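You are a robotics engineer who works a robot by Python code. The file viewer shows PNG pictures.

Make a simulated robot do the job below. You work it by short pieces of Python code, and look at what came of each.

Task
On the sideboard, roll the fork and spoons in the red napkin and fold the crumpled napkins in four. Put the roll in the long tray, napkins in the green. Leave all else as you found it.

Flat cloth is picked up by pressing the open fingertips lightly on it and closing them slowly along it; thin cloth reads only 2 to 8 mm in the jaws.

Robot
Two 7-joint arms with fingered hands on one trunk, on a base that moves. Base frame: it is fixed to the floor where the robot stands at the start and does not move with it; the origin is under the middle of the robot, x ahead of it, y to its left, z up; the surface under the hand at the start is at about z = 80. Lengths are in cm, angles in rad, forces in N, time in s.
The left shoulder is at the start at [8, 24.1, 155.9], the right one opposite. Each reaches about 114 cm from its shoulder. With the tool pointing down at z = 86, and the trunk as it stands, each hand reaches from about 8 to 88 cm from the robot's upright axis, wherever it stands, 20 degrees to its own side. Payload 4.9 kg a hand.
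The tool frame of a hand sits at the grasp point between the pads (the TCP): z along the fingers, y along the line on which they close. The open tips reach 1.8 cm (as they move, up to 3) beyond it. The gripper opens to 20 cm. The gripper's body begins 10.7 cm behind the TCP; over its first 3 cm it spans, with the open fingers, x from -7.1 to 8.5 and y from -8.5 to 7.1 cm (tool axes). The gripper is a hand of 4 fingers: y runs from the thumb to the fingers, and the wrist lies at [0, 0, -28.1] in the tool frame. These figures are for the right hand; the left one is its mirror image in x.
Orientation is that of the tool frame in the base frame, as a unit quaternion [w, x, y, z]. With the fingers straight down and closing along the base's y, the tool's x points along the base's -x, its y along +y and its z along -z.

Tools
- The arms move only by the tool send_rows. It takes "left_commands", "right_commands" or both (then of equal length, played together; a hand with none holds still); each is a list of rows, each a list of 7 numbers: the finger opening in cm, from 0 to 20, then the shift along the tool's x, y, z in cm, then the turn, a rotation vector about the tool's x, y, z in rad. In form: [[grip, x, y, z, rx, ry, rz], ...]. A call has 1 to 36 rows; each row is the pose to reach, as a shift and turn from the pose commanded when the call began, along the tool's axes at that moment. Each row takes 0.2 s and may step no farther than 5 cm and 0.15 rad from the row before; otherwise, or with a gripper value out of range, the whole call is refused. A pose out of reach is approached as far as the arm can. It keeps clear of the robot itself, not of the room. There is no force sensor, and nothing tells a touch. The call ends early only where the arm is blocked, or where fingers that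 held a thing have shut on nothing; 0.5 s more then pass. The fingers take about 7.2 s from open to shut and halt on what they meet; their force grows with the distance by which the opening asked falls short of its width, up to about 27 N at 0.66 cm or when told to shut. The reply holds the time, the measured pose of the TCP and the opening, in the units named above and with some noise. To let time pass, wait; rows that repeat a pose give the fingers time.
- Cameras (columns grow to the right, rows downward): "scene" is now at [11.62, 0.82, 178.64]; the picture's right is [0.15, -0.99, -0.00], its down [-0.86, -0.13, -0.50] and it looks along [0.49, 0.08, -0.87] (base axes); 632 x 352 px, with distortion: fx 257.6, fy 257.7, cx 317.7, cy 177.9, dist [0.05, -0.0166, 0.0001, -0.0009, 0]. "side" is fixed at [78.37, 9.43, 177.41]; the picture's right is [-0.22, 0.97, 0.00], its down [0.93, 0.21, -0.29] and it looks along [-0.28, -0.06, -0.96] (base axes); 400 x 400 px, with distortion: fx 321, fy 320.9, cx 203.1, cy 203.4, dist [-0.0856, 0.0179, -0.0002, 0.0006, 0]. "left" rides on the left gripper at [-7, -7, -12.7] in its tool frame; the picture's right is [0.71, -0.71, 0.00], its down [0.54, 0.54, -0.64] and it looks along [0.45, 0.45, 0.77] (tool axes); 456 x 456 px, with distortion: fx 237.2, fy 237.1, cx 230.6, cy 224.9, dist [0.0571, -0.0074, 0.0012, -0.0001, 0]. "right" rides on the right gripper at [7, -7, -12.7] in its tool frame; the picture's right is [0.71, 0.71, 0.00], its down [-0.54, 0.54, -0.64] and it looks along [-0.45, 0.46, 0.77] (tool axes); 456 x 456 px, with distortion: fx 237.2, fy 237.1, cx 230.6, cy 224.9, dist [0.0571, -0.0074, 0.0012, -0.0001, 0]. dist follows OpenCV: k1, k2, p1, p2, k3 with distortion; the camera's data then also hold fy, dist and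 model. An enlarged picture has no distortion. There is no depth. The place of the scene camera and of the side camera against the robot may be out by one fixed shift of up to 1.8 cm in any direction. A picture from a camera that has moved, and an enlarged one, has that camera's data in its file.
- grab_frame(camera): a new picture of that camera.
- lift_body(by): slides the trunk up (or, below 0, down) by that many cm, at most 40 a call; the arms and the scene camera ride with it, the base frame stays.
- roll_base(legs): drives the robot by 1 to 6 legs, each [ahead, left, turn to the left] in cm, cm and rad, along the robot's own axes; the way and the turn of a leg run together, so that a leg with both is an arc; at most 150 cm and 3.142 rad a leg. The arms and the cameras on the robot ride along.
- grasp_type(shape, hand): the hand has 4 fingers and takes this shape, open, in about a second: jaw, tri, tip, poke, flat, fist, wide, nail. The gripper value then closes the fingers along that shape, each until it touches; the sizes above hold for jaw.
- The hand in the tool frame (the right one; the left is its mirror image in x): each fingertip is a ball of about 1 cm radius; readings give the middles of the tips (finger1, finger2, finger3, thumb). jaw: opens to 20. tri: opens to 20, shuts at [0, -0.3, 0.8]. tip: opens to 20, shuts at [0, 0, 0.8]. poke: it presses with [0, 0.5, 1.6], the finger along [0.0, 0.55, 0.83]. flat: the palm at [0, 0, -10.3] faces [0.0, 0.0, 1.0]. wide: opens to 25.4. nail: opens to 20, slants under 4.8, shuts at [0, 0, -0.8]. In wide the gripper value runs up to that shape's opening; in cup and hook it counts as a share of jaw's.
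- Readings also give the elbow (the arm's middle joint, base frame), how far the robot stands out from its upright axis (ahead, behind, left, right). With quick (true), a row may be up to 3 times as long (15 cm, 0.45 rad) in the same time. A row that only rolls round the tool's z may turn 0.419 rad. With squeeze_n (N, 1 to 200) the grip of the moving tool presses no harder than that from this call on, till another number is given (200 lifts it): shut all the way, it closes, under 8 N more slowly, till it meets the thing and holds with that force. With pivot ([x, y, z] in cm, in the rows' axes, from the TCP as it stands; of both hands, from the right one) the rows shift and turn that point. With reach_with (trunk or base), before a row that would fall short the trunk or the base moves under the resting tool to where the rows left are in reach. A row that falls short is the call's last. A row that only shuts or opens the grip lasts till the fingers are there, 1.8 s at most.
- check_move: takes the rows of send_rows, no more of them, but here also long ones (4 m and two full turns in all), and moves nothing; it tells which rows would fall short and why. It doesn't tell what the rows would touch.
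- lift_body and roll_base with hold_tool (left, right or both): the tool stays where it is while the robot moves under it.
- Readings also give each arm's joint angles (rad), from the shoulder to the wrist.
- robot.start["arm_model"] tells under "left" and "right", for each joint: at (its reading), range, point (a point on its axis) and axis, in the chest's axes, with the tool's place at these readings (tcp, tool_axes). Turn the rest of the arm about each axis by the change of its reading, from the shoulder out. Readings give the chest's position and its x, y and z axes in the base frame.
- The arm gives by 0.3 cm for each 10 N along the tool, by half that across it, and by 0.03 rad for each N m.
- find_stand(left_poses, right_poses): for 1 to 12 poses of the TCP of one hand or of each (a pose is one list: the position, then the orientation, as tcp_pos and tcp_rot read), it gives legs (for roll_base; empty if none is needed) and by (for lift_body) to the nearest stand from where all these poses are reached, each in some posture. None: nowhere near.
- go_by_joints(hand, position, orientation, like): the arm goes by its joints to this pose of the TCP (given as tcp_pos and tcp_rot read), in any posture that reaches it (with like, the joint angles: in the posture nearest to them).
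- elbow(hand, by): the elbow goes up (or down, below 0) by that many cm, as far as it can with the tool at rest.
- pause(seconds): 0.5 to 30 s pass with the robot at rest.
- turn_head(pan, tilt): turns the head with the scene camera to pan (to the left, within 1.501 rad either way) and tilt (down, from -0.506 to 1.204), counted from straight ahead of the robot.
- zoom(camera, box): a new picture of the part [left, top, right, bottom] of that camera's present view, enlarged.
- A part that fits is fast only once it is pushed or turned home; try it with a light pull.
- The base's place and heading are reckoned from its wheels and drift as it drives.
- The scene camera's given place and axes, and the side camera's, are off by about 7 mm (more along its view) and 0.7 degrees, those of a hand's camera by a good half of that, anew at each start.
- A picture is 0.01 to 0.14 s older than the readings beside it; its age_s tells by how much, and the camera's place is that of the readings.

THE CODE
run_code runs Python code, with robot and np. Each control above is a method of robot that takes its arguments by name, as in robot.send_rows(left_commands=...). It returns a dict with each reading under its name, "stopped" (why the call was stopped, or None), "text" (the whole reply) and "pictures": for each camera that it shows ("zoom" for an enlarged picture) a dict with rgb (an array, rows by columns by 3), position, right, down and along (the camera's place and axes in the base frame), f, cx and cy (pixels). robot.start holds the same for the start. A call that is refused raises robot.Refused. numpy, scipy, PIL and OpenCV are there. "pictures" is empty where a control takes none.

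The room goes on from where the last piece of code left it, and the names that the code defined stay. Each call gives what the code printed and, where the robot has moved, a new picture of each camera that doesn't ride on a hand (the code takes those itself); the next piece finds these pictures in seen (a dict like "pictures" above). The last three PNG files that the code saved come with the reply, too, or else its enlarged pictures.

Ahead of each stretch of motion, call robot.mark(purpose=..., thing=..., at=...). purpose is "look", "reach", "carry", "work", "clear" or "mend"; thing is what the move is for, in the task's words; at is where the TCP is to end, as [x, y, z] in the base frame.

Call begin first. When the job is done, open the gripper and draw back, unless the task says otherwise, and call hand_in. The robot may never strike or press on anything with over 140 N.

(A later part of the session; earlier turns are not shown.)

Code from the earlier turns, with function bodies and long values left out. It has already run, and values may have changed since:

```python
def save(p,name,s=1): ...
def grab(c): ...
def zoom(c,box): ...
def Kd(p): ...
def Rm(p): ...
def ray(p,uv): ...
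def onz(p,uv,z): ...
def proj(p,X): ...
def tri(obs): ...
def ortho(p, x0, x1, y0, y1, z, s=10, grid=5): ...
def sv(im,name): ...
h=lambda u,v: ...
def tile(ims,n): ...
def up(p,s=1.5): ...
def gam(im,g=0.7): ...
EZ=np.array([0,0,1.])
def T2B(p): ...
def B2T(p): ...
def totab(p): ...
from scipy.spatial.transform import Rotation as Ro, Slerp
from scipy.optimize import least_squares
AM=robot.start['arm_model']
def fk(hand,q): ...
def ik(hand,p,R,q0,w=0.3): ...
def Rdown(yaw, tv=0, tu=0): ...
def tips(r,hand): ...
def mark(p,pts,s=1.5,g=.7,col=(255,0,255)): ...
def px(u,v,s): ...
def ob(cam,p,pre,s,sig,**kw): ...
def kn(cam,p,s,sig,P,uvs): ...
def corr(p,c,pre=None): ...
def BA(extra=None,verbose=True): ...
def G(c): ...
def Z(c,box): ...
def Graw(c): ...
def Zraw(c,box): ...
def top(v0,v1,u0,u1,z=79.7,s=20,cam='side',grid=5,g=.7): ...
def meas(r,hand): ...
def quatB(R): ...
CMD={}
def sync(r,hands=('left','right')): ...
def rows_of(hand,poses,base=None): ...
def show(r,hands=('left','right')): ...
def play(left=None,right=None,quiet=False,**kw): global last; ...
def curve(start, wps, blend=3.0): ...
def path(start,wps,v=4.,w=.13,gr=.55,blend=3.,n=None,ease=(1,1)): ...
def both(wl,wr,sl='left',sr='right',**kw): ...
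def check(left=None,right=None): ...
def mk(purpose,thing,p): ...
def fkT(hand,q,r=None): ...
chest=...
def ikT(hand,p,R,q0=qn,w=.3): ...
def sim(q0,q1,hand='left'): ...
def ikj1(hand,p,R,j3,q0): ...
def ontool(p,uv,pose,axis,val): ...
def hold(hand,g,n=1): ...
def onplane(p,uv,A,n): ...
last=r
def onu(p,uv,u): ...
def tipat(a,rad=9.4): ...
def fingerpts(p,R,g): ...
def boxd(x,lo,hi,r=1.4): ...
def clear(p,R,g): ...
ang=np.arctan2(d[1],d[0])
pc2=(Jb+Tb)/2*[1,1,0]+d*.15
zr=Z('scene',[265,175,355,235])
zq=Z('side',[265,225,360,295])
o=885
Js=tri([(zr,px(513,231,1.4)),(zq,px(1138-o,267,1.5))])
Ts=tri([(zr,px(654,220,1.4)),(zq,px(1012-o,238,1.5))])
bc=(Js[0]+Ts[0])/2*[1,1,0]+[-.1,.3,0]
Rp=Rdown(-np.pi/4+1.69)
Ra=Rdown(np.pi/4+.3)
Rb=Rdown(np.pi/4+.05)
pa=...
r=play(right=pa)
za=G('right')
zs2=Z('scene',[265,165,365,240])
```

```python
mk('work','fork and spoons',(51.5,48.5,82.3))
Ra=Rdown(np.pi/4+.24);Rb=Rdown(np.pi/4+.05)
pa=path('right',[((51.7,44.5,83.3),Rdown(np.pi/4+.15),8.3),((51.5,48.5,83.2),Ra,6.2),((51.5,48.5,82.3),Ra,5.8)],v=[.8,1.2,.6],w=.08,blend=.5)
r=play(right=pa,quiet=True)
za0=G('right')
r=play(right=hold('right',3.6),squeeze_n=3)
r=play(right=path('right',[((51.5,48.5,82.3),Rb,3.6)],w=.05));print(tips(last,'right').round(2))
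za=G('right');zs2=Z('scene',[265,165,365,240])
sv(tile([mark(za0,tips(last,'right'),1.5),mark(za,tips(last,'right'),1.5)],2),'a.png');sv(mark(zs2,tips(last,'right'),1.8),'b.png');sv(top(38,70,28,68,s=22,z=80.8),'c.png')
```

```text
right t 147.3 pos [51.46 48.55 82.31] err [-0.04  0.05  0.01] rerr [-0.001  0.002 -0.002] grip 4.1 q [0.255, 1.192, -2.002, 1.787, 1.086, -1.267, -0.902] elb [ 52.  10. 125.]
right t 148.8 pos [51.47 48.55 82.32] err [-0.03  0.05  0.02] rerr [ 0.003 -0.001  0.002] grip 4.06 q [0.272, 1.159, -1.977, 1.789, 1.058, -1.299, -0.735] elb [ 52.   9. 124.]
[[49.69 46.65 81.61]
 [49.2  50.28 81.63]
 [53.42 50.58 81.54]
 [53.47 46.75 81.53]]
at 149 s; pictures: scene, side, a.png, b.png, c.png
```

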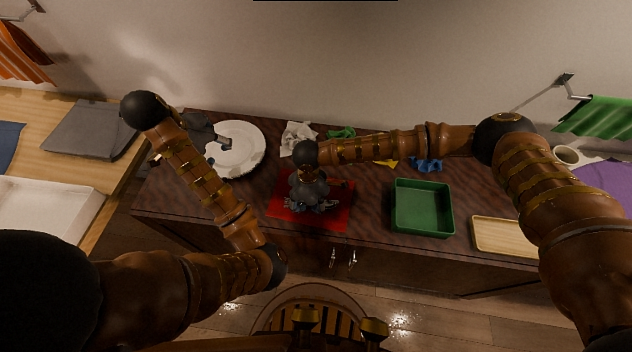

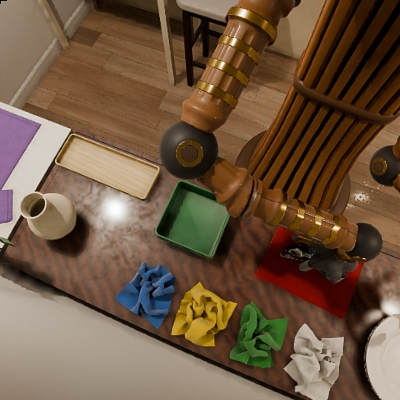

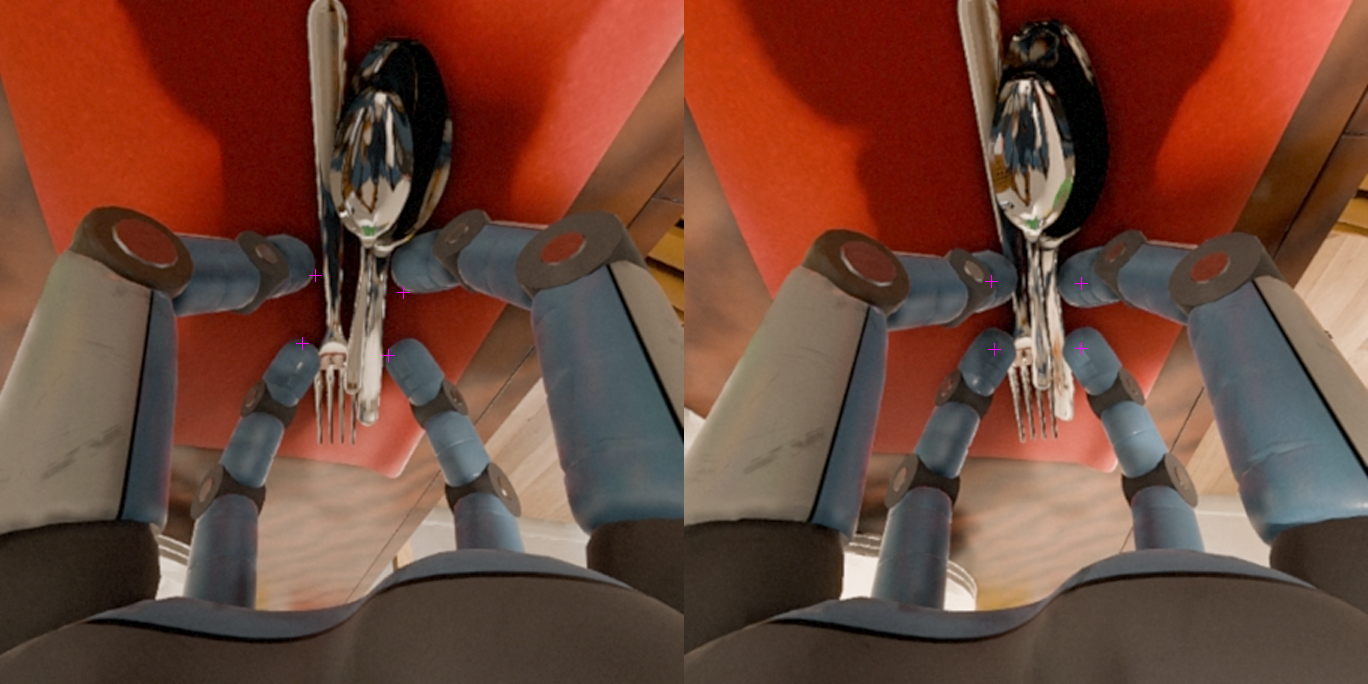

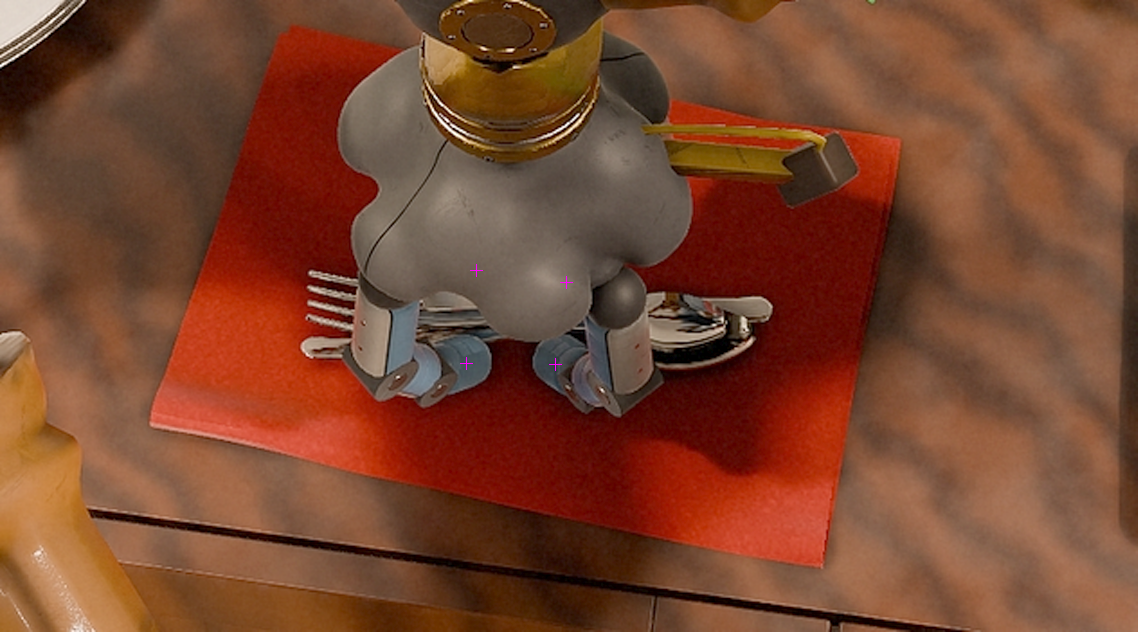

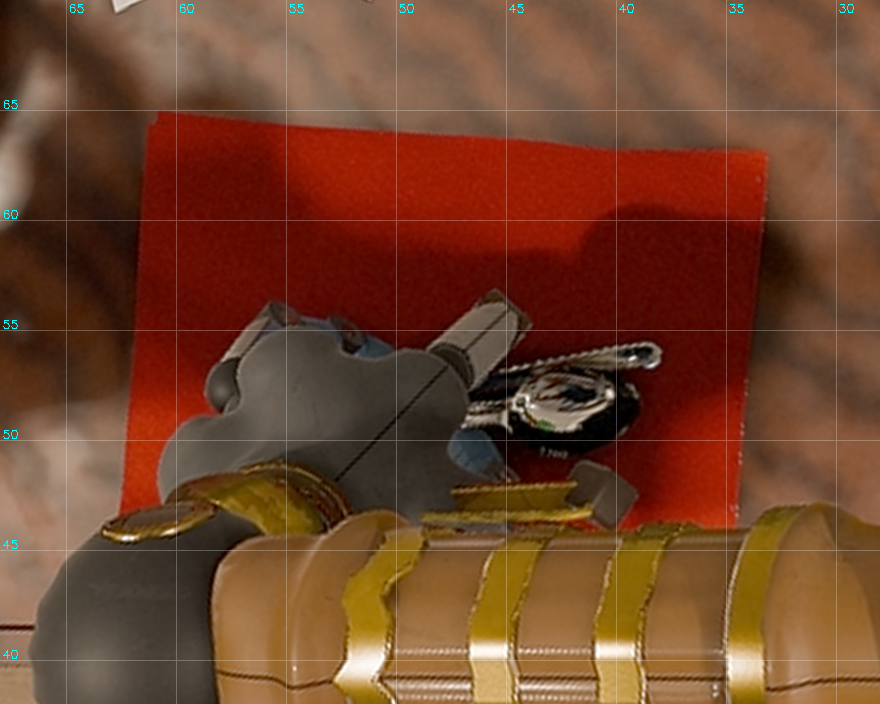

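```python
q0=np.array(last['left_joint angles'])
for p,ln,j3 in [((54,76,98),-.3,-1.0),((52,74,97),-.25,-1.2),((50,72,96),-.2,-1.3)]:
    qb,e=ikj1('left',p,Rdown(3*np.pi/4,tv=ln),j3,np.array([1.2,.3,j3,2.2,.3,-1.9,-2.3]));print(p,qb.round(2),round(e,2),[float(x) for x in sim(q0,qb)],fkT('left',qb)[2][3].round(0))
```

```text
(54, 76, 98) [ 1.35 -0.09 -1.    2.38  0.03 -2.   -2.71] 1.79 [12.0, 70.1, 92.4, 98.1] [15. 62. 98.]
(52, 74, 97) [ 1.68 -0.36 -1.24  2.4  -0.25 -2.   -2.99] 1.68 [15.7, 68.4, 88.3, 98.0] [ 17.  51. 101.]
(50, 72, 96) [ 1.62 -0.41 -1.22  2.4  -0.35 -2.   -2.99] 1.95 [16.7, 68.3, 87.4, 98.0] [ 16.  48. 101.]
at 149 s; pictures: none, as the robot has not moved
```

```python
def swivel(hand,q):
    p,R,pts=fkT(hand,q);s,e,w=pts[1],pts[3],pts[5];n=np.cross(EZ,w-s);n/=np.linalg.norm(n);return float((e-s)@n)
def ikj2(hand,p,R,j2,q0):
    c,C=chest(last);p=C.T@(np.array(p)-c);R=C.T@R;rg=np.array(AM[hand]['range'])
    def f(q):
        a,b,_=fk(hand,q);return np.r_[a-p,30*Ro.from_matrix(b@R.T).as_rotvec(),10*(q[1]-j2)]
    s=least_squares(f,np.clip(q0,rg[:,0]+.02,rg[:,1]-.02),bounds=(rg[:,0]+.01,rg[:,1]-.01));return s.x,np.linalg.norm(s.fun)
print(swivel('left',q0))
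for p,ln in [((58,76,97),-.3),((56,72,95),-.25),((54,72,93),-.15),((58,76,99),-.4)]:
  for j2 in(.2,.35,.5):
    qb,e=ikj2('left',p,Rdown(3*np.pi/4+.3,tv=ln),j2,np.array([1.3,j2,-1.3,2.2,.4,-1.9,-1.9]));print(p,ln,qb.round(2),round(e,2),[float(x) for x in sim(q0,qb)],round(swivel('left',qb),1))
```

```text
-14.505439095065167
(58, 76, 97) -0.3 [ 1.5   0.2  -1.32  2.26  0.27 -2.   -2.07] 0.08 [15.3, 75.6, 92.3, 99.3] 8.0
(58, 76, 97) -0.3 [ 1.59  0.35 -1.48  2.26  0.39 -1.95 -1.9 ] 0.0 [20.3, 78.6, 92.4, 101.0] 13.9
(58, 76, 97) -0.3 [ 1.6   0.5  -1.58  2.26  0.51 -1.88 -1.75] 0.0 [26.1, 81.2, 92.4, 101.1] 19.6
(56, 72, 95) -0.25 [ 1.7   0.21 -1.63  2.28  0.25 -2.   -1.97] 0.27 [17.7, 76.1, 90.6, 99.1] 8.9
(56, 72, 95) -0.25 [ 1.65  0.35 -1.65  2.28  0.36 -1.96 -1.82] 0.0 [21.9, 78.8, 90.8, 100.7] 14.4
(56, 72, 95) -0.25 [ 1.61  0.5  -1.7   2.28  0.48 -1.9  -1.66] 0.0 [27.5, 81.4, 90.8, 101.1] 20.0
(54, 72, 93) -0.15 [ 1.77  0.28 -1.74  2.25  0.31 -2.   -1.9 ] 1.39 [20.6, 77.5, 88.8, 99.7] 11.8
(54, 72, 93) -0.15 [ 1.67  0.38 -1.7   2.25  0.4  -2.   -1.78] 0.42 [23.3, 79.3, 89.5, 101.1] 15.5
(54, 72, 93) -0.15 [ 1.61  0.5  -1.71  2.25  0.51 -1.95 -1.65] 0.0 [27.7, 81.4, 89.8, 101.1] 20.0
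(58, 76, 99) -0.4 [ 1.68  0.2  -1.48  2.34  0.28 -1.94 -2.07] 0.0 [16.5, 75.3, 93.2, 99.1] 8.2
(58, 76, 99) -0.4 [ 1.71  0.35 -1.58  2.34  0.39 -1.88 -1.91] 0.0 [21.3, 78.1, 93.2, 100.8] 14.3
(58, 76, 99) -0.4 [ 1.69  0.5  -1.64  2.34  0.49 -1.82 -1.76] 0.0 [26.8, 80.5, 93.2, 101.1] 20.0
at 149 s; pictures: none, as the robot has not moved
```

```python
mk('clear','fork and spoons',(47,38,90))
r=play(right=hold('right',5.2),quiet=True,squeeze_n=200)
r=play(right=path('right',[((51.5,48.3,86),Rb,5.2),((45,34,90),Rdown(np.pi/4-.06,tv=.2),4.4)],v=[1.5,3],blend=2),quiet=True)
pT=np.array([58,76,98.]);RTg=Rdown(3*np.pi/4+.3,tv=-.36)
qb,e=ikj2('left',pT,RTg,.22,np.array([1.5,.2,-1.32,2.26,.27,-2,-2.07]));print(qb.round(2),e,sim(q0,qb))
mk('reach','red napkin',(44,59.5,82))
r=robot.go_by_joints(hand='left',position=[float(x) for x in T2B(pT)],orientation=quatB(RTg),like=[float(x) for x in qb]);last=r;sync(r,['left']);show(r,['left']);print(swivel('left',np.array(r['left_joint angles'])))
lp=path('left',[((46,64,90),Rdown(3*np.pi/4-.06,tv=.2),4.4)],v=3);check(left=lp)
sv(top(38,70,28,68,s=22,z=80.5),'c.png')
```

```text
[ 1.63  0.22 -1.44  2.31  0.29 -1.95 -2.05] 6.749463297793582e-14 (np.float64(16.6), np.float64(75.8), np.float64(92.9), np.float64(99.3))
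left t 162.5 pos [58.08 75.91 97.97] err [0. 0. 0.] rerr [0. 0. 0.] grip 6.08 q [1.691, 0.487, -1.634, 2.318, 0.492, -1.836, -1.775] elb [ 13.  85. 103.]
19.45648351257703
every row is in reach
left fingertips at the last pose, as now bent (base frame): [[53.9, 58.7, 89.8], [52.7, 53.4, 89.8], [58.0, 52.1, 88.7], [59.2, 57.6, 88.6]]
at 162 s; pictures: scene, side, c.png
```

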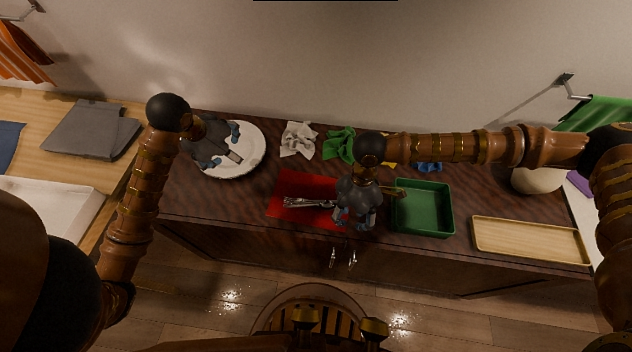

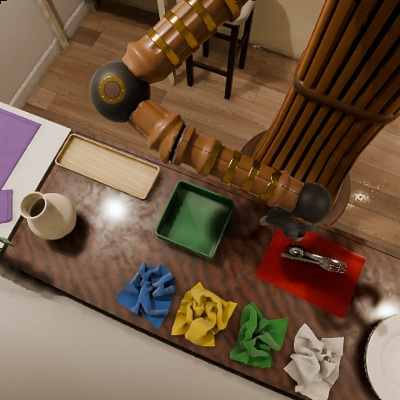

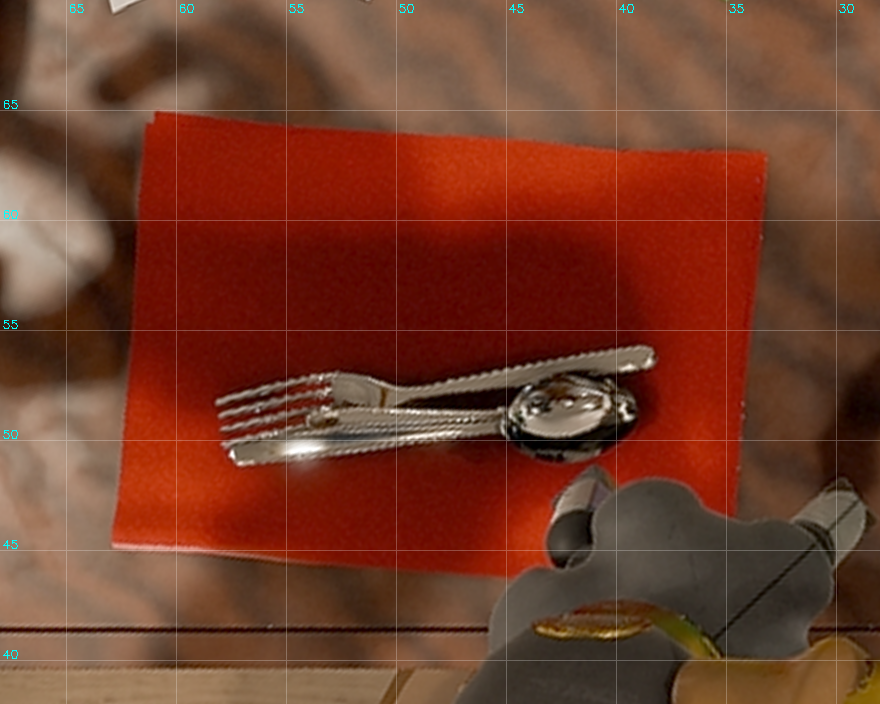

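```python
def a_of(g): return (1+g/2)/np.sqrt(2)
def g_of(a): return max(0,2*(a*np.sqrt(2)-1))
def Rlean(yaw,lean,dirang):
    dv=np.array([np.cos(dirang),np.sin(dirang),0]);return Ro.from_rotvec(lean*np.cross(EZ,dv)).as_matrix()@Rdown(yaw)
def pairpose(P,yaw,dirang,lean,g,a=None):
    # P: middle of the pair of tips that lies toward dirang; the hand leans toward dirang by lean
    R=Rlean(yaw,lean,dirang);f=Rdown(yaw).T@np.array([np.cos(dirang),np.sin(dirang),0])
    a=a_of(g) if a is None else a
    return (np.array(P,float)-R@(a*f+[0,0,.8]),R,g)
CA=-.066
YL,YR=3*np.pi/4+CA,np.pi/4+CA
eu=np.array([-np.sin(CA),np.cos(CA),0])
PL=np.array([46.25,59.6,81.15]);PR=np.array([44.7,37.85,81.15]);g0=4.5
up3=np.array([0,0,3.])
lp,rp=both([pairpose(PL+[0,1,7],YL,CA,.14,g0),pairpose(PL+[0,0,1.5],YL,CA,.14,g0)],[pairpose(PR+[0,0,5],YR,CA,.14,g0),pairpose(PR+[0,0,1.5],YR,CA,.14,g0)],v=[3,1.5],blend=3)
check(left=lp,right=rp)
mk('reach','red napkin',lp[-1][0])
r=play(left=lp,right=rp);print(tips(last,'left').round(2),tips(last,'right').round(2))
lz=G('left');rz=G('right');zs2=Z('scene',[250,150,380,245])
def drop(t,z=80.35): return np.c_[t[:,:2],np.full(len(t),z)]
sv(tile([mark(lz,drop(tips(last,'left')),1.5),mark(rz,drop(tips(last,'right')),1.5)],2),'a.png');sv(mark(zs2,np.r_[drop(tips(last,'left')),drop(tips(last,'right'))],1.8),'b.png')
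```

```text
every row is in reach
left fingertips at the last pose, as now bent (base frame): [[51.3, 54.9, 83.4], [50.1, 49.5, 83.4], [55.4, 48.2, 82.6], [56.7, 53.7, 82.6]]
right fingertips at the last pose, as now bent (base frame): [[45.5, 28.6, 83.2], [46.5, 33.0, 83.2], [50.9, 32.0, 82.6], [49.8, 27.6, 82.5]]
left t 165.6 pos [44.04 59.8  83.77] err [-0.05  0.06  0.01] rerr [0.006 0.006 0.002] grip 4.52 q [1.196, 0.937, -2.087, 2.159, 0.899, -1.642, -1.279] elb [ 28.  96. 115.]
right t 165.6 pos [42.52 37.98 83.73] err [-0.02 -0.01 -0.03] rerr [-0.005  0.002  0.004] grip 4.29 q [0.559, 1.162, -2.105, 2.066, 1.084, -1.328, -0.63] elb [ 48.  -2. 123.]
[[41.87 62.18 83.32]
 [41.59 57.73 83.33]
 [45.98 57.45 82.65]
 [46.31 61.96 82.65]] [[39.95 35.81 83.27]
 [40.29 40.33 83.31]
 [44.75 40.15 82.54]
 [44.49 35.55 82.49]]
at 166 s; pictures: scene, side, a.png, b.png
```

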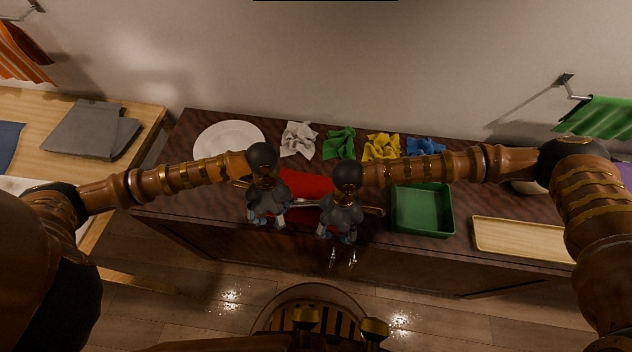

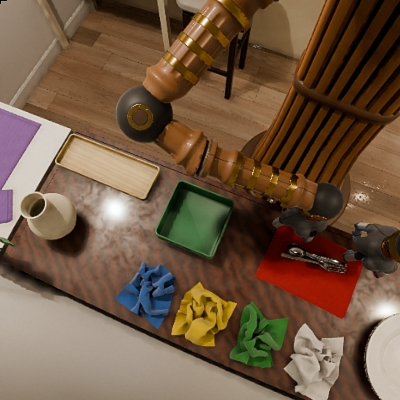

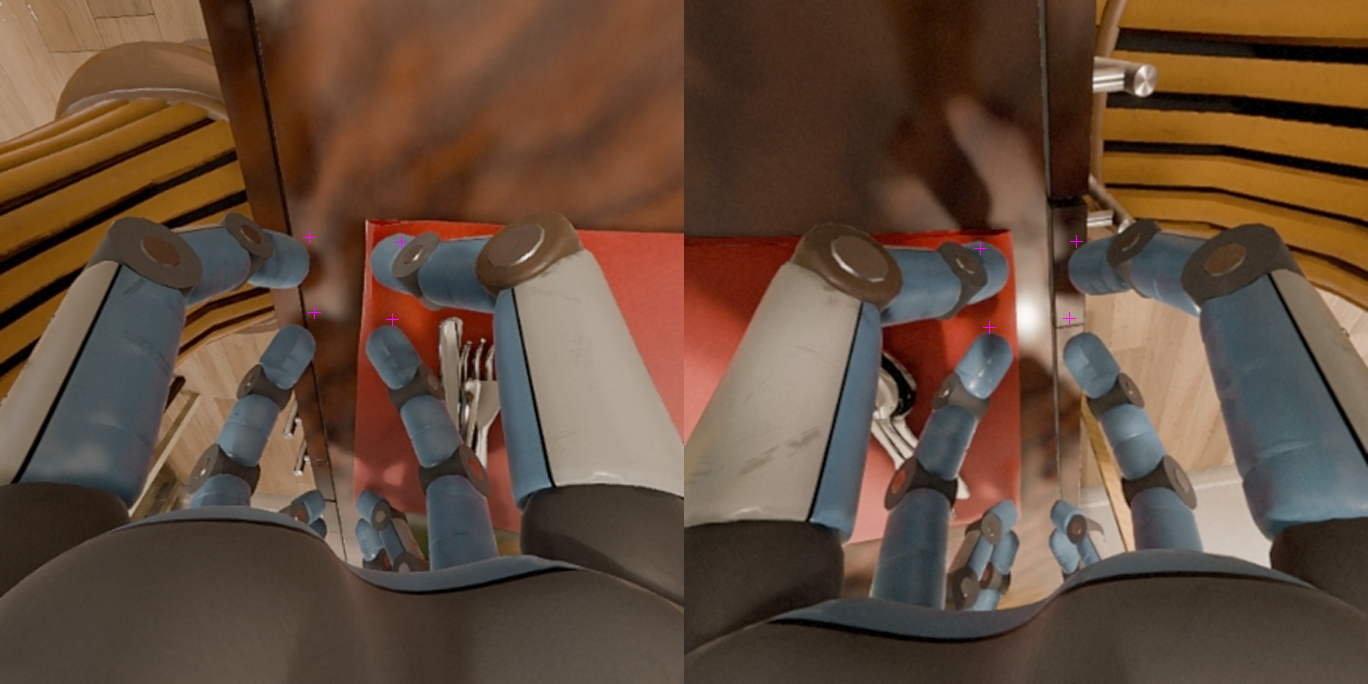

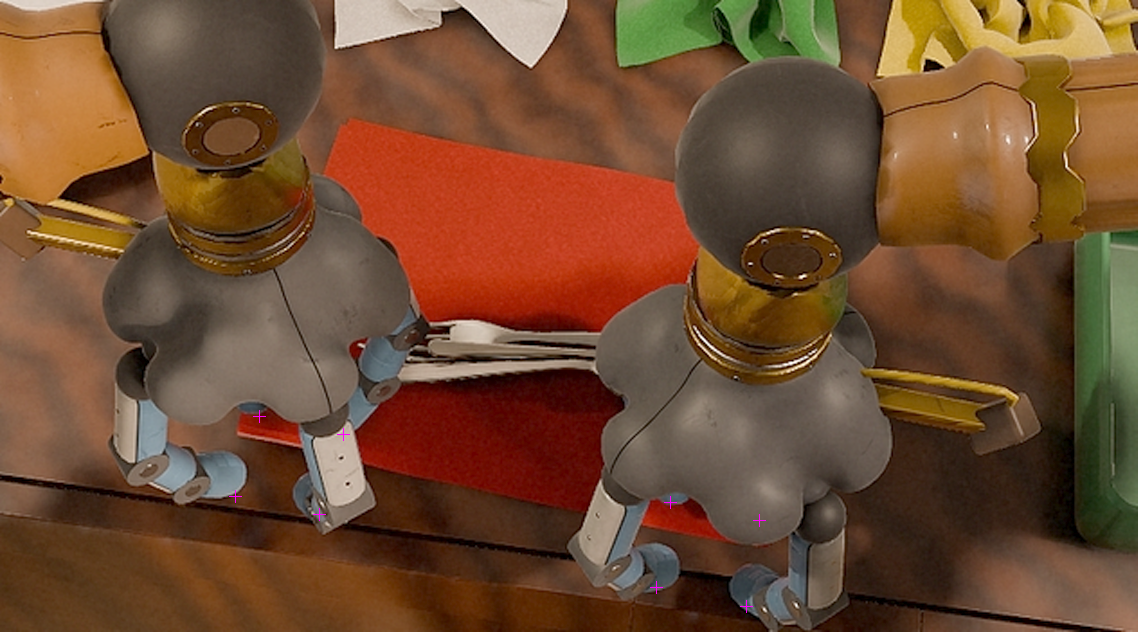

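```python
def pinchrows(P,yaw,dirang,lean,g0,g1,keep,n,lag=.8):
    # keep: unit vector; the tip on that side stays put while the other slides to it
    out=[]
    for k in range(1,n+1):
        g=g0+(g1-g0)*k/n;gl=g0+(g1-g0)*min(1,max(0,(k-lag*0)/n))
        out.append(pairpose(np.array(P)+np.array(keep)*(a_of(g0)-a_of(gl)),yaw,dirang,lean,g,a=a_of(gl)))
    return out
PL[2]=81.08;PR[2]=81.2
lp,rp=both([pairpose(PL,YL,CA,.14,g0)],[pairpose(PR,YR,CA,.14,g0)],v=.6)
r=play(left=lp,right=rp,squeeze_n=8);print(tips(last,'left').round(2),tips(last,'right').round(2))
mk('work','red napkin',lp[-1][0])
r=play(left=pinchrows(PL,YL,CA,.14,g0,1.2,-eu,9),right=pinchrows(PR,YR,CA,.14,g0,1.2,eu,9));print(tips(last,'left').round(2),tips(last,'right').round(2))
lz=Z('left',[110,90,370,350]);rz=Z('right',[110,90,370,350]);zs2=Z('scene',[250,165,380,245])
sv(tile([gam(up(lz,1.5),.6),gam(up(rz,1.5),.6)],2),'a.png');sv(gam(up(zs2,1.8)),'b.png')
```

```text
left t 167.2 pos [43.99 59.82 82.34] err [-0.1   0.08  0.15] rerr [0.006 0.004 0.002] grip 4.52 q [1.197, 0.932, -2.11, 2.135, 0.88, -1.616, -1.288] elb [ 28.  95. 114.]
right t 167.2 pos [42.53 37.98 82.33] err [-0.01 -0.01  0.02] rerr [-0.005  0.002  0.004] grip 4.56 q [0.557, 1.147, -2.121, 2.04, 1.066, -1.312, -0.641] elb [ 47.  -2. 122.]
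[[41.83 62.2  81.88]
 [41.54 57.75 81.9 ]
 [45.94 57.47 81.23]
 [46.27 61.95 81.28]] [[39.96 35.82 81.87]
 [40.3  40.33 81.91]
 [44.75 40.15 81.14]
 [44.49 35.52 81.23]]
left t 169.5 pos [45.11 58.55 82.09] err [-0.05  0.05  0.06] rerr [0.008 0.005 0.002] grip 1.79 q [1.152, 0.915, -2.079, 2.101, 0.885, -1.623, -1.283] elb [ 29.  94. 114.]
right t 169.5 pos [43.68 39.11 82.17] err [-0.09  0.03  0.02] rerr [-0.005  0.002  0.004] grip 2.34 q [0.527, 1.14, -2.096, 2.002, 1.086, -1.314, -0.658] elb [ 48.  -1. 122.]
[[44.11 59.67 81.58]
 [43.79 57.47 81.52]
 [46.07 57.41 81.21]
 [46.32 59.74 81.23]] [[42.9  38.18 81.99]
 [42.83 40.08 82.  ]
 [44.51 39.92 81.73]
 [44.55 38.01 81.64]]
at 170 s; pictures: scene, side, a.png, b.png
```

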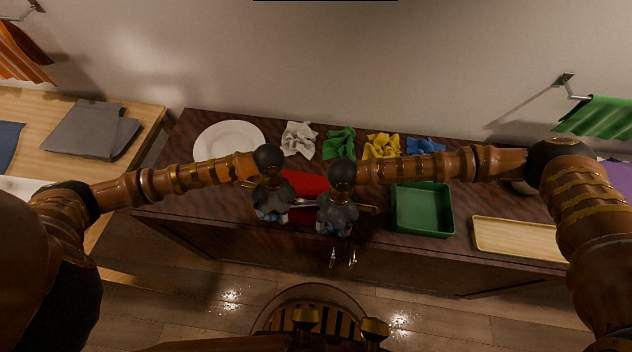

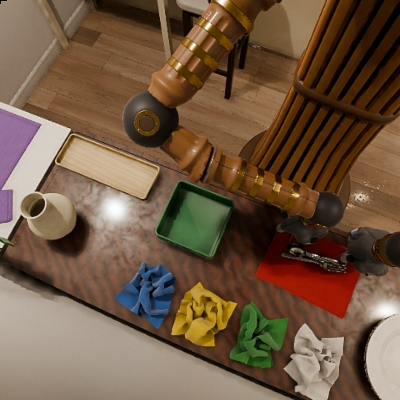

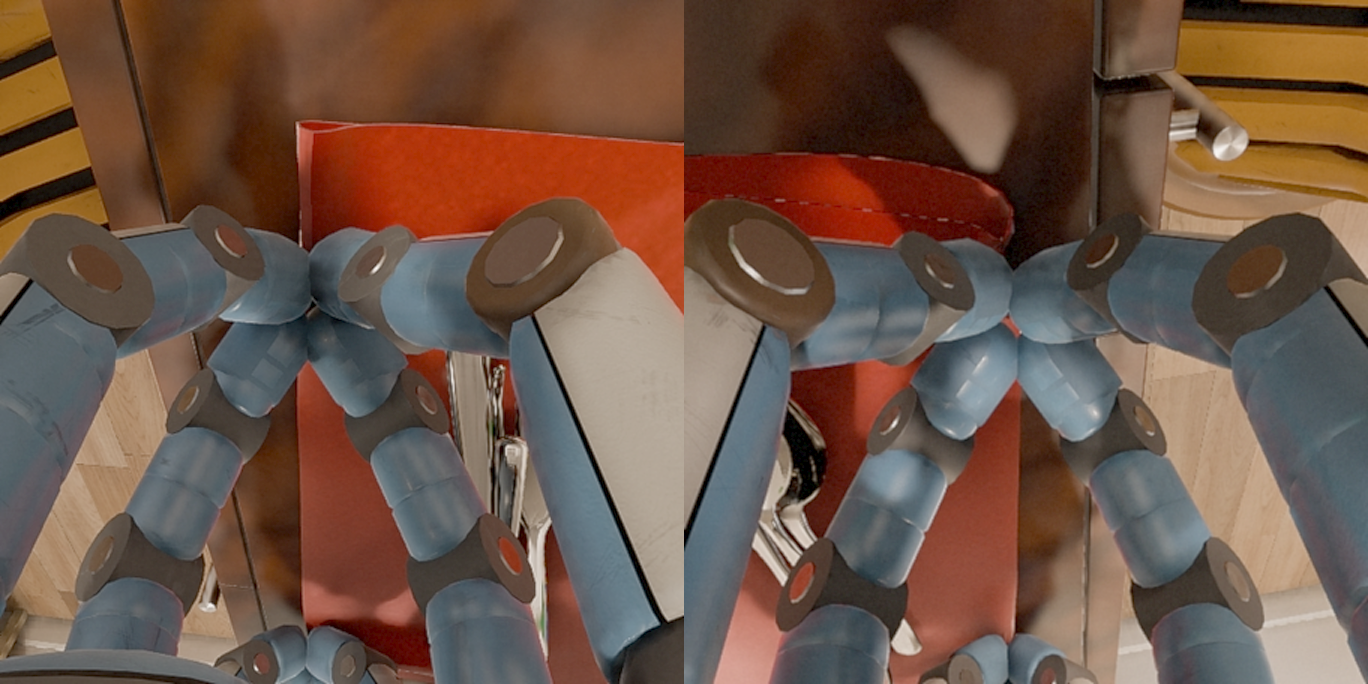

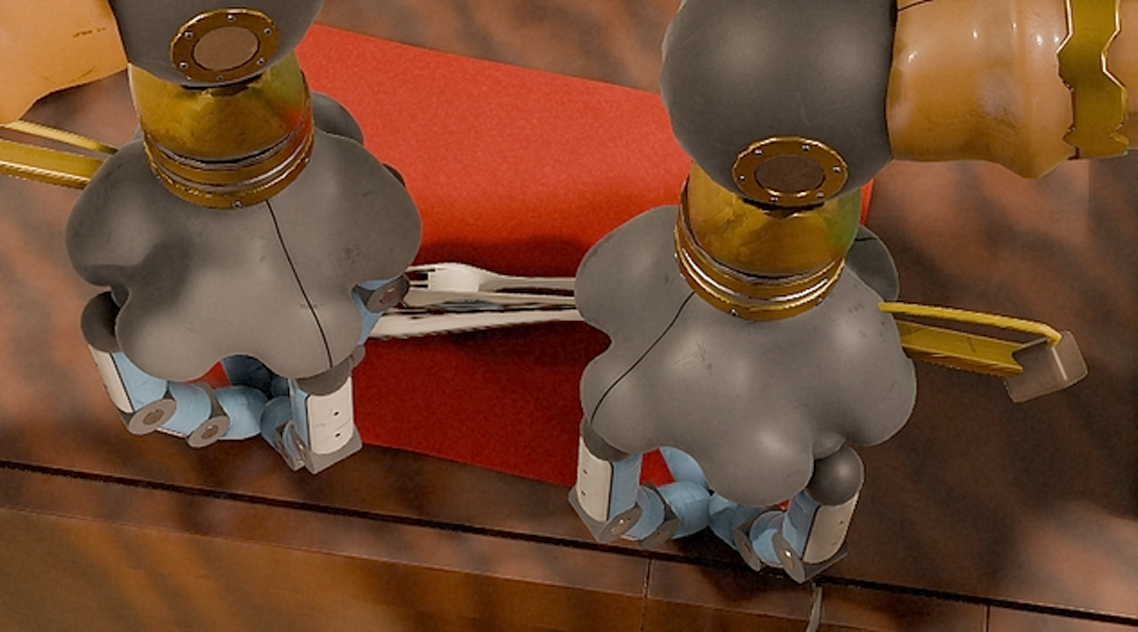

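```python
a=Z('right',[180,140,290,270]);b=Z('left',[180,280,280,370]);c=Z('side',[255,205,315,265]);d_=Z('side',[315,240,375,300])
sv(tile([gam(up(x,1.4),.55) for x in(a,b,c,d_)],2),'a.png')
print(last['left_fingertips'],last['right_fingertips'])
```

```text
[[-1.44, -0.04, 0.67], [0.01, 1.64, 0.74], [1.57, -0.04, 0.71], [-0.01, -1.76, 0.7]] [[1.18, -0.2, 0.29], [-0.02, 1.27, 0.29], [-1.19, 0.02, 0.32], [0.03, -1.45, 0.4]]
at 170 s; pictures: a.png
```

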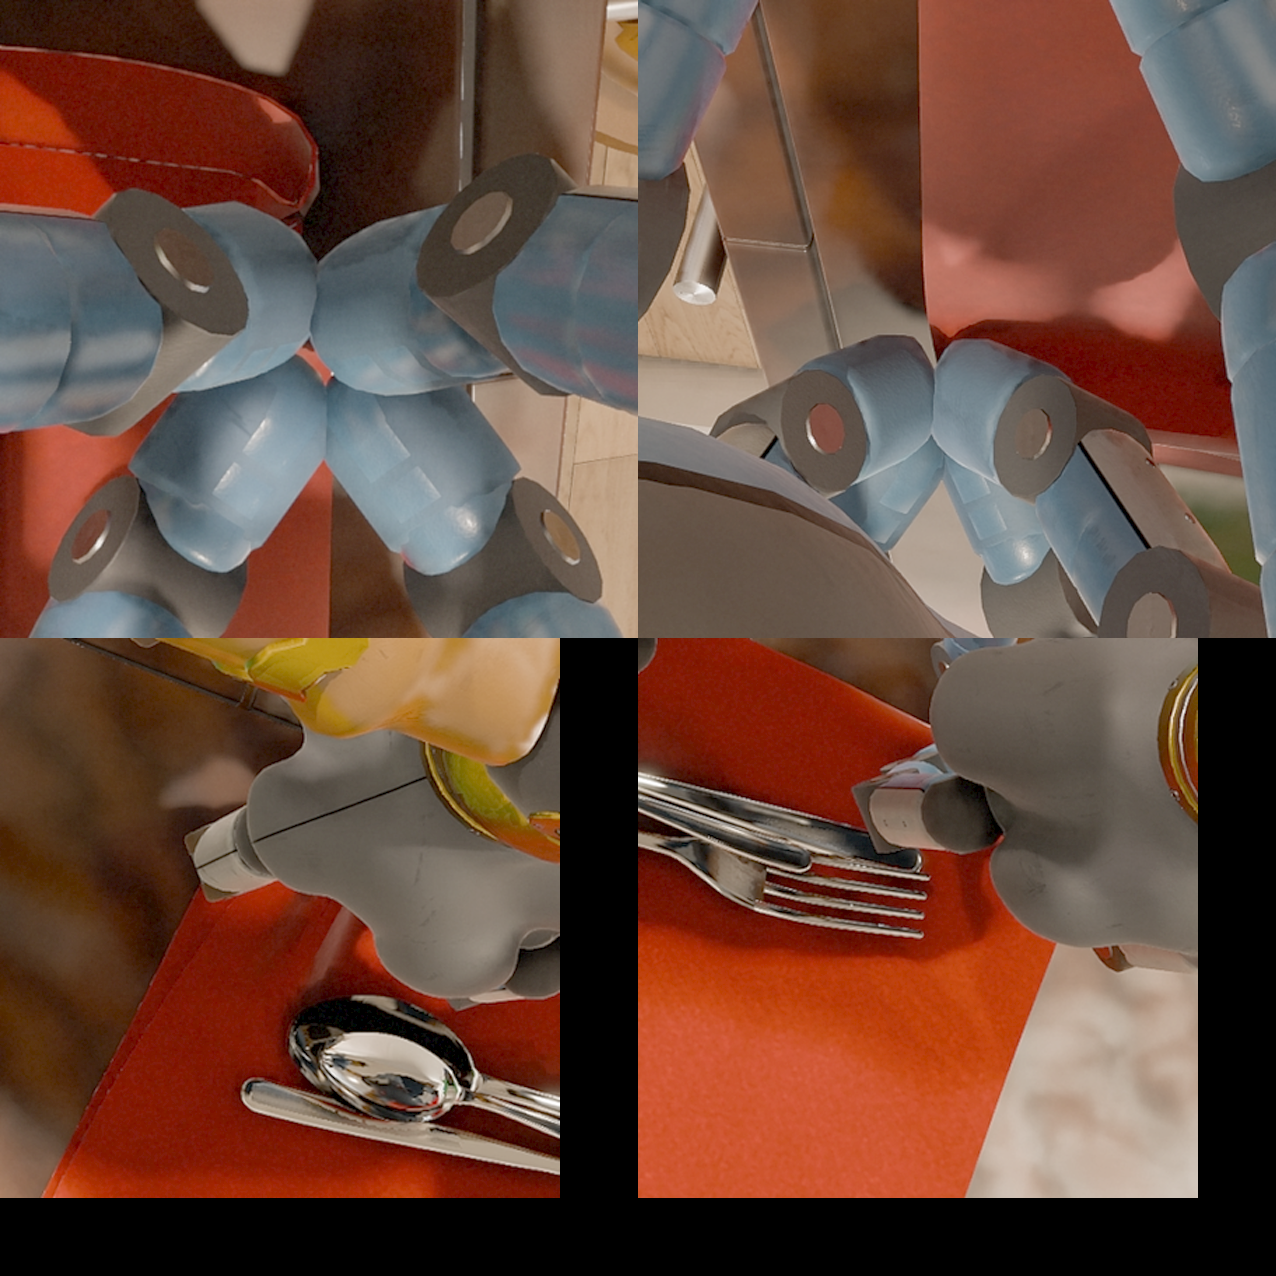

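```python
pr0=CMD['right'][0].copy();Rr=CMD['right'][1]
g1=7.6
PL2=np.array([46.2,58.5,81.08])
lp=path('left',[(CMD['left'][0]+[0,0,1.2],CMD['left'][1],2.2),pairpose(PL2+[0,0,1.3],YL,CA,.1,g1)],v=.8,blend=.5)
rp=path('right',[(pr0+[.2,0,1.3],Rr,1.2)],v=.5)
r=play(left=lp,right=rp);print(last['right_fingertips'])
a=Z('right',[130,100,340,310]);b=Z('left',[130,170,340,380]);zs2=Z('scene',[250,165,380,245])
sv(tile([gam(up(x,1.4),.55) for x in(a,b)],2),'a.png');sv(gam(up(zs2,1.8)),'b.png')
```

```text
left t 171.3 pos [44.41 58.64 83.33] err [ 1.5  -0.08 -0.18] rerr [0.008 0.035 0.002] grip 4.02 q [1.175, 0.915, -2.082, 2.145, 0.878, -1.644, -1.271] elb [ 28.  95. 114.]
right t 171.3 pos [43.95 39.12 83.4 ] err [-0.02  0.04 -0.05] rerr [-0.005  0.002  0.002] grip 1.64 q [0.531, 1.152, -2.079, 2.018, 1.101, -1.328, -0.656] elb [ 48.  -1. 123.]
STOPPED stopped in row 6 (right hand): the held thing left the tool; the commanded pose is now the measured one
time_s: 171.3
left_tcp_pos: [53.64, 50.33, 83.33]
left_tcp_rot: [0.016, 0.871, -0.486, -0.066]
left_grip_width: 4.02
left_shape: jaw
left_fingertips: [[-2.94, 0.01, 0.82], [0.03, 2.82, 0.8], [2.96, 0.02, 0.7], [0.05, -2.85, 0.78]]
left_joint angles: [1.175, 0.915, -2.082, 2.145, 0.878, -1.644, -1.271]
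left_elbow: [43.59, 88.5, 114.1]
right_tcp_pos: [49.9, 31.17, 83.4]
right_tcp_rot: [-0.063, -0.272, 0.96, 0.032]
right_grip_width: 1.64
right_shape: jaw
right_fingertips: [[1.52, -0.01, 0.75], [-0.04, 1.58, 0.61], [-1.43, 0.01, 0.72], [0.02, -1.67, 0.77]]
right_joint angles: [0.531, 1.152, -2.079, 2.018, 1.101, -1.328, -0.656]
right_elbow: [47.2, -9.0, 123.0]
left joints allow a turn about the tool's z of: [2.269, -4.712]
right joints allow a turn about the tool's z of: [4.189, -2.618]
trunk travel left (down, up): [-44.8, 39.2]
robot x, y, heading: [10.49, 38.91, -0.169]
stands out: [54.0, 30.0, 63.0, 49.0]
chest position: [10.87, 39.14, 142.97]
chest axes: [[0.9858, -0.1676, -0.0036], [0.1676, 0.9858, -0.0008], [0.0036, 0.0002, 1.0]]
head pan, tilt: [0.148, 1.045]
stopped in row 6 (right hand): the held thing left the tool; the commanded pose is now the measured one
Traceback (most recent call last):
  File "code82", line 7, in <module>
    r=play(left=lp,right=rp);print(last['right_fingertips'])
  File "code13", line 31, in play
    show(r,seq.keys());print(r['text']);sync(r,seq.keys());raise RuntimeError('stopped: %s'%r['stopped'])
                                                           ^^^^^^^^^^^^^^^^^^^^^^^^^^^^^^^^^^^^^^^^^^^^^^
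RuntimeError: stopped: stopped in row 6 (right hand): the held thing left the tool; the commanded pose is now the measured one
at 171 s; pictures: scene, side
```

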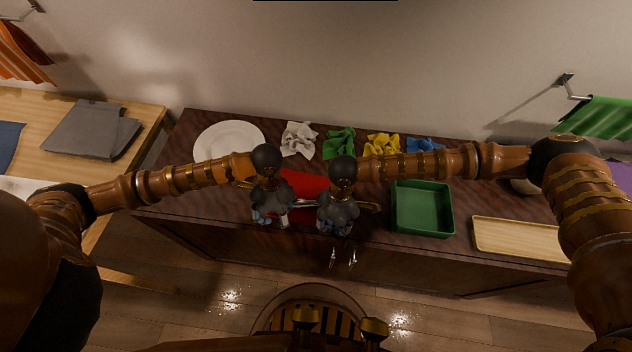

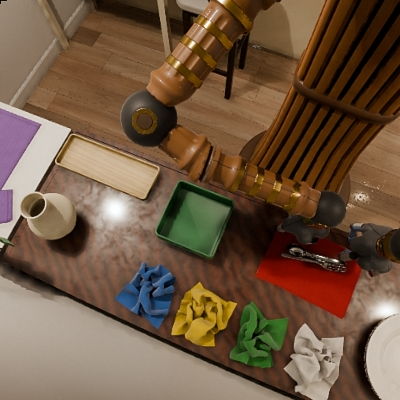

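```python
CMD['left'][2]=4.0
a=Z('right',[130,100,340,310]);b=Z('left',[110,90,370,350]);zs2=Z('scene',[250,165,380,245])
sv(tile([gam(up(x,1.4),.55) for x in(a,b)],2),'a.png');sv(gam(up(zs2,1.8)),'b.png');sv(top(38,70,28,68,s=22,z=80.5),'c.png')
```

```text
at 171 s; pictures: a.png, b.png, c.png
```

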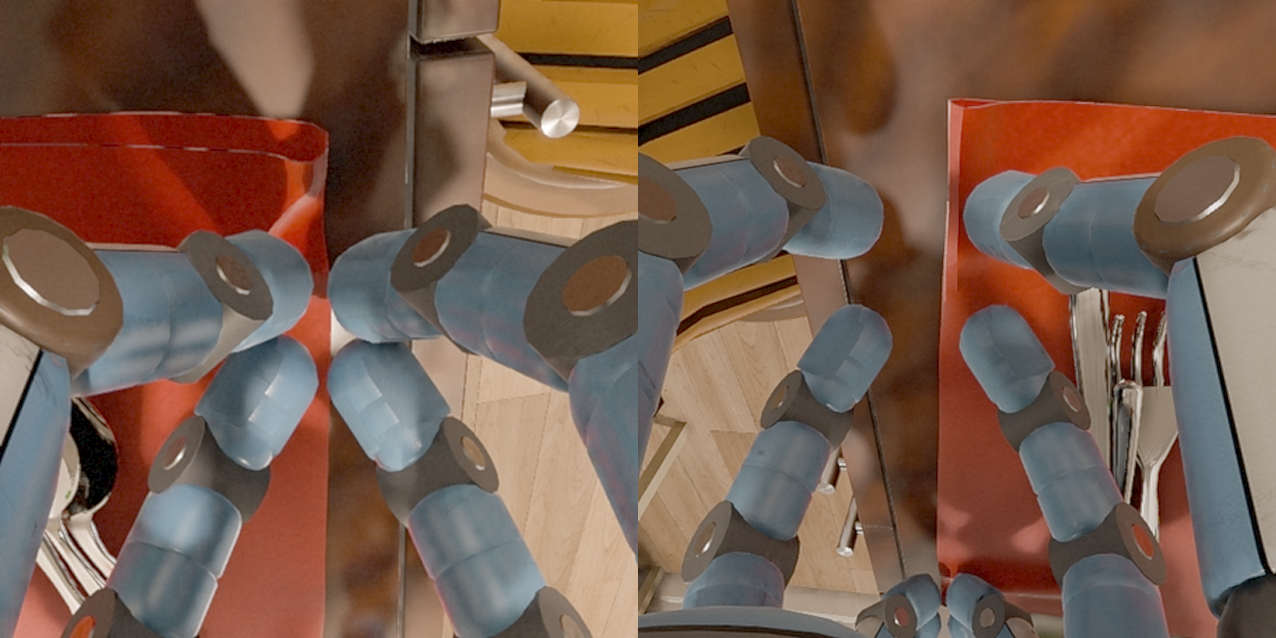

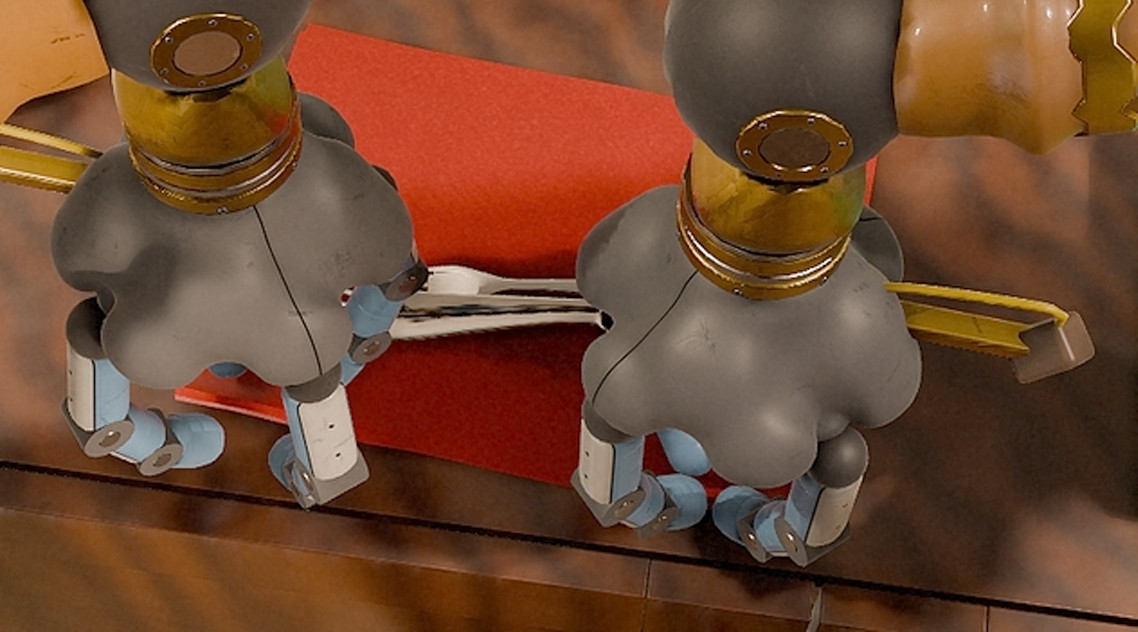

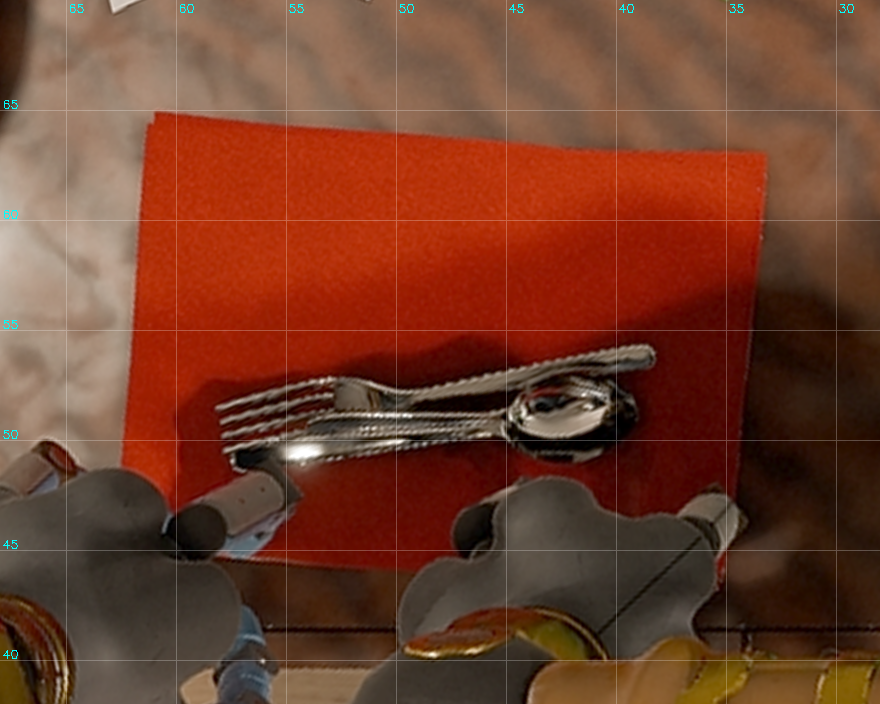

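```python
g1=8.6
PM=np.array([45.45,48.2,81.0])
mk('mend','red napkin',pairpose(PM,YR,CA,.06,g1)[0])
lp,rp=both([((45,64,86),Rdown(YL,tv=.05),4),((47,72,89),Rdown(YL),4)],[pairpose(PM+[-.3,-7,2.2],YR,CA,.1,4.5),pairpose(PM+[0,0,1.5],YR,CA,.06,g1)],v=2.5,blend=2)
r=play(left=lp,right=rp,quiet=True,squeeze_n=12)
r=play(right=path('right',[pairpose(PM,YR,CA,.06,g1)],v=.6));print(tips(last,'right').round(2))
mk('work','red napkin',pairpose(PM,YR,CA,.06,1)[0])
r=play(right=pinchrows(PM,YR,CA,.06,g1,4.6,[0,0,0],9));print(tips(last,'right').round(2))
a=Z('right',[110,90,370,350]);b=Z('left',[130,150,330,350]);zs2=Z('scene',[250,165,380,245])
sv(tile([gam(up(x,1.4),.55) for x in(a,b)],2),'a.png');sv(gam(up(zs2,1.8)),'b.png')
```

```text
right t 177.0 pos [41.81 48.4  82.16] err [ 0.05 -0.04  0.14] rerr [ 0.001 -0.005  0.003] grip 8.74 q [0.309, 1.065, -2.011, 1.944, 0.983, -1.384, -0.494] elb [ 49.   8. 120.]
[[37.81 44.96 81.53]
 [38.3  52.37 81.6 ]
 [45.66 51.79 81.12]
 [45.26 44.44 81.15]]
right t 179.3 pos [43.14 48.26 82.08] err [-0.04 -0.09  0.14] rerr [-0.003 -0.002  0.003] grip 4.49 q [0.305, 1.079, -2.004, 1.918, 1.007, -1.37, -0.52] elb [ 50.   8. 120.]
[[40.67 46.19 81.42]
 [40.9  50.65 81.43]
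 [45.33 50.27 81.15]
 [45.19 45.95 81.17]]
at 179 s; pictures: scene, side, a.png, b.png
```

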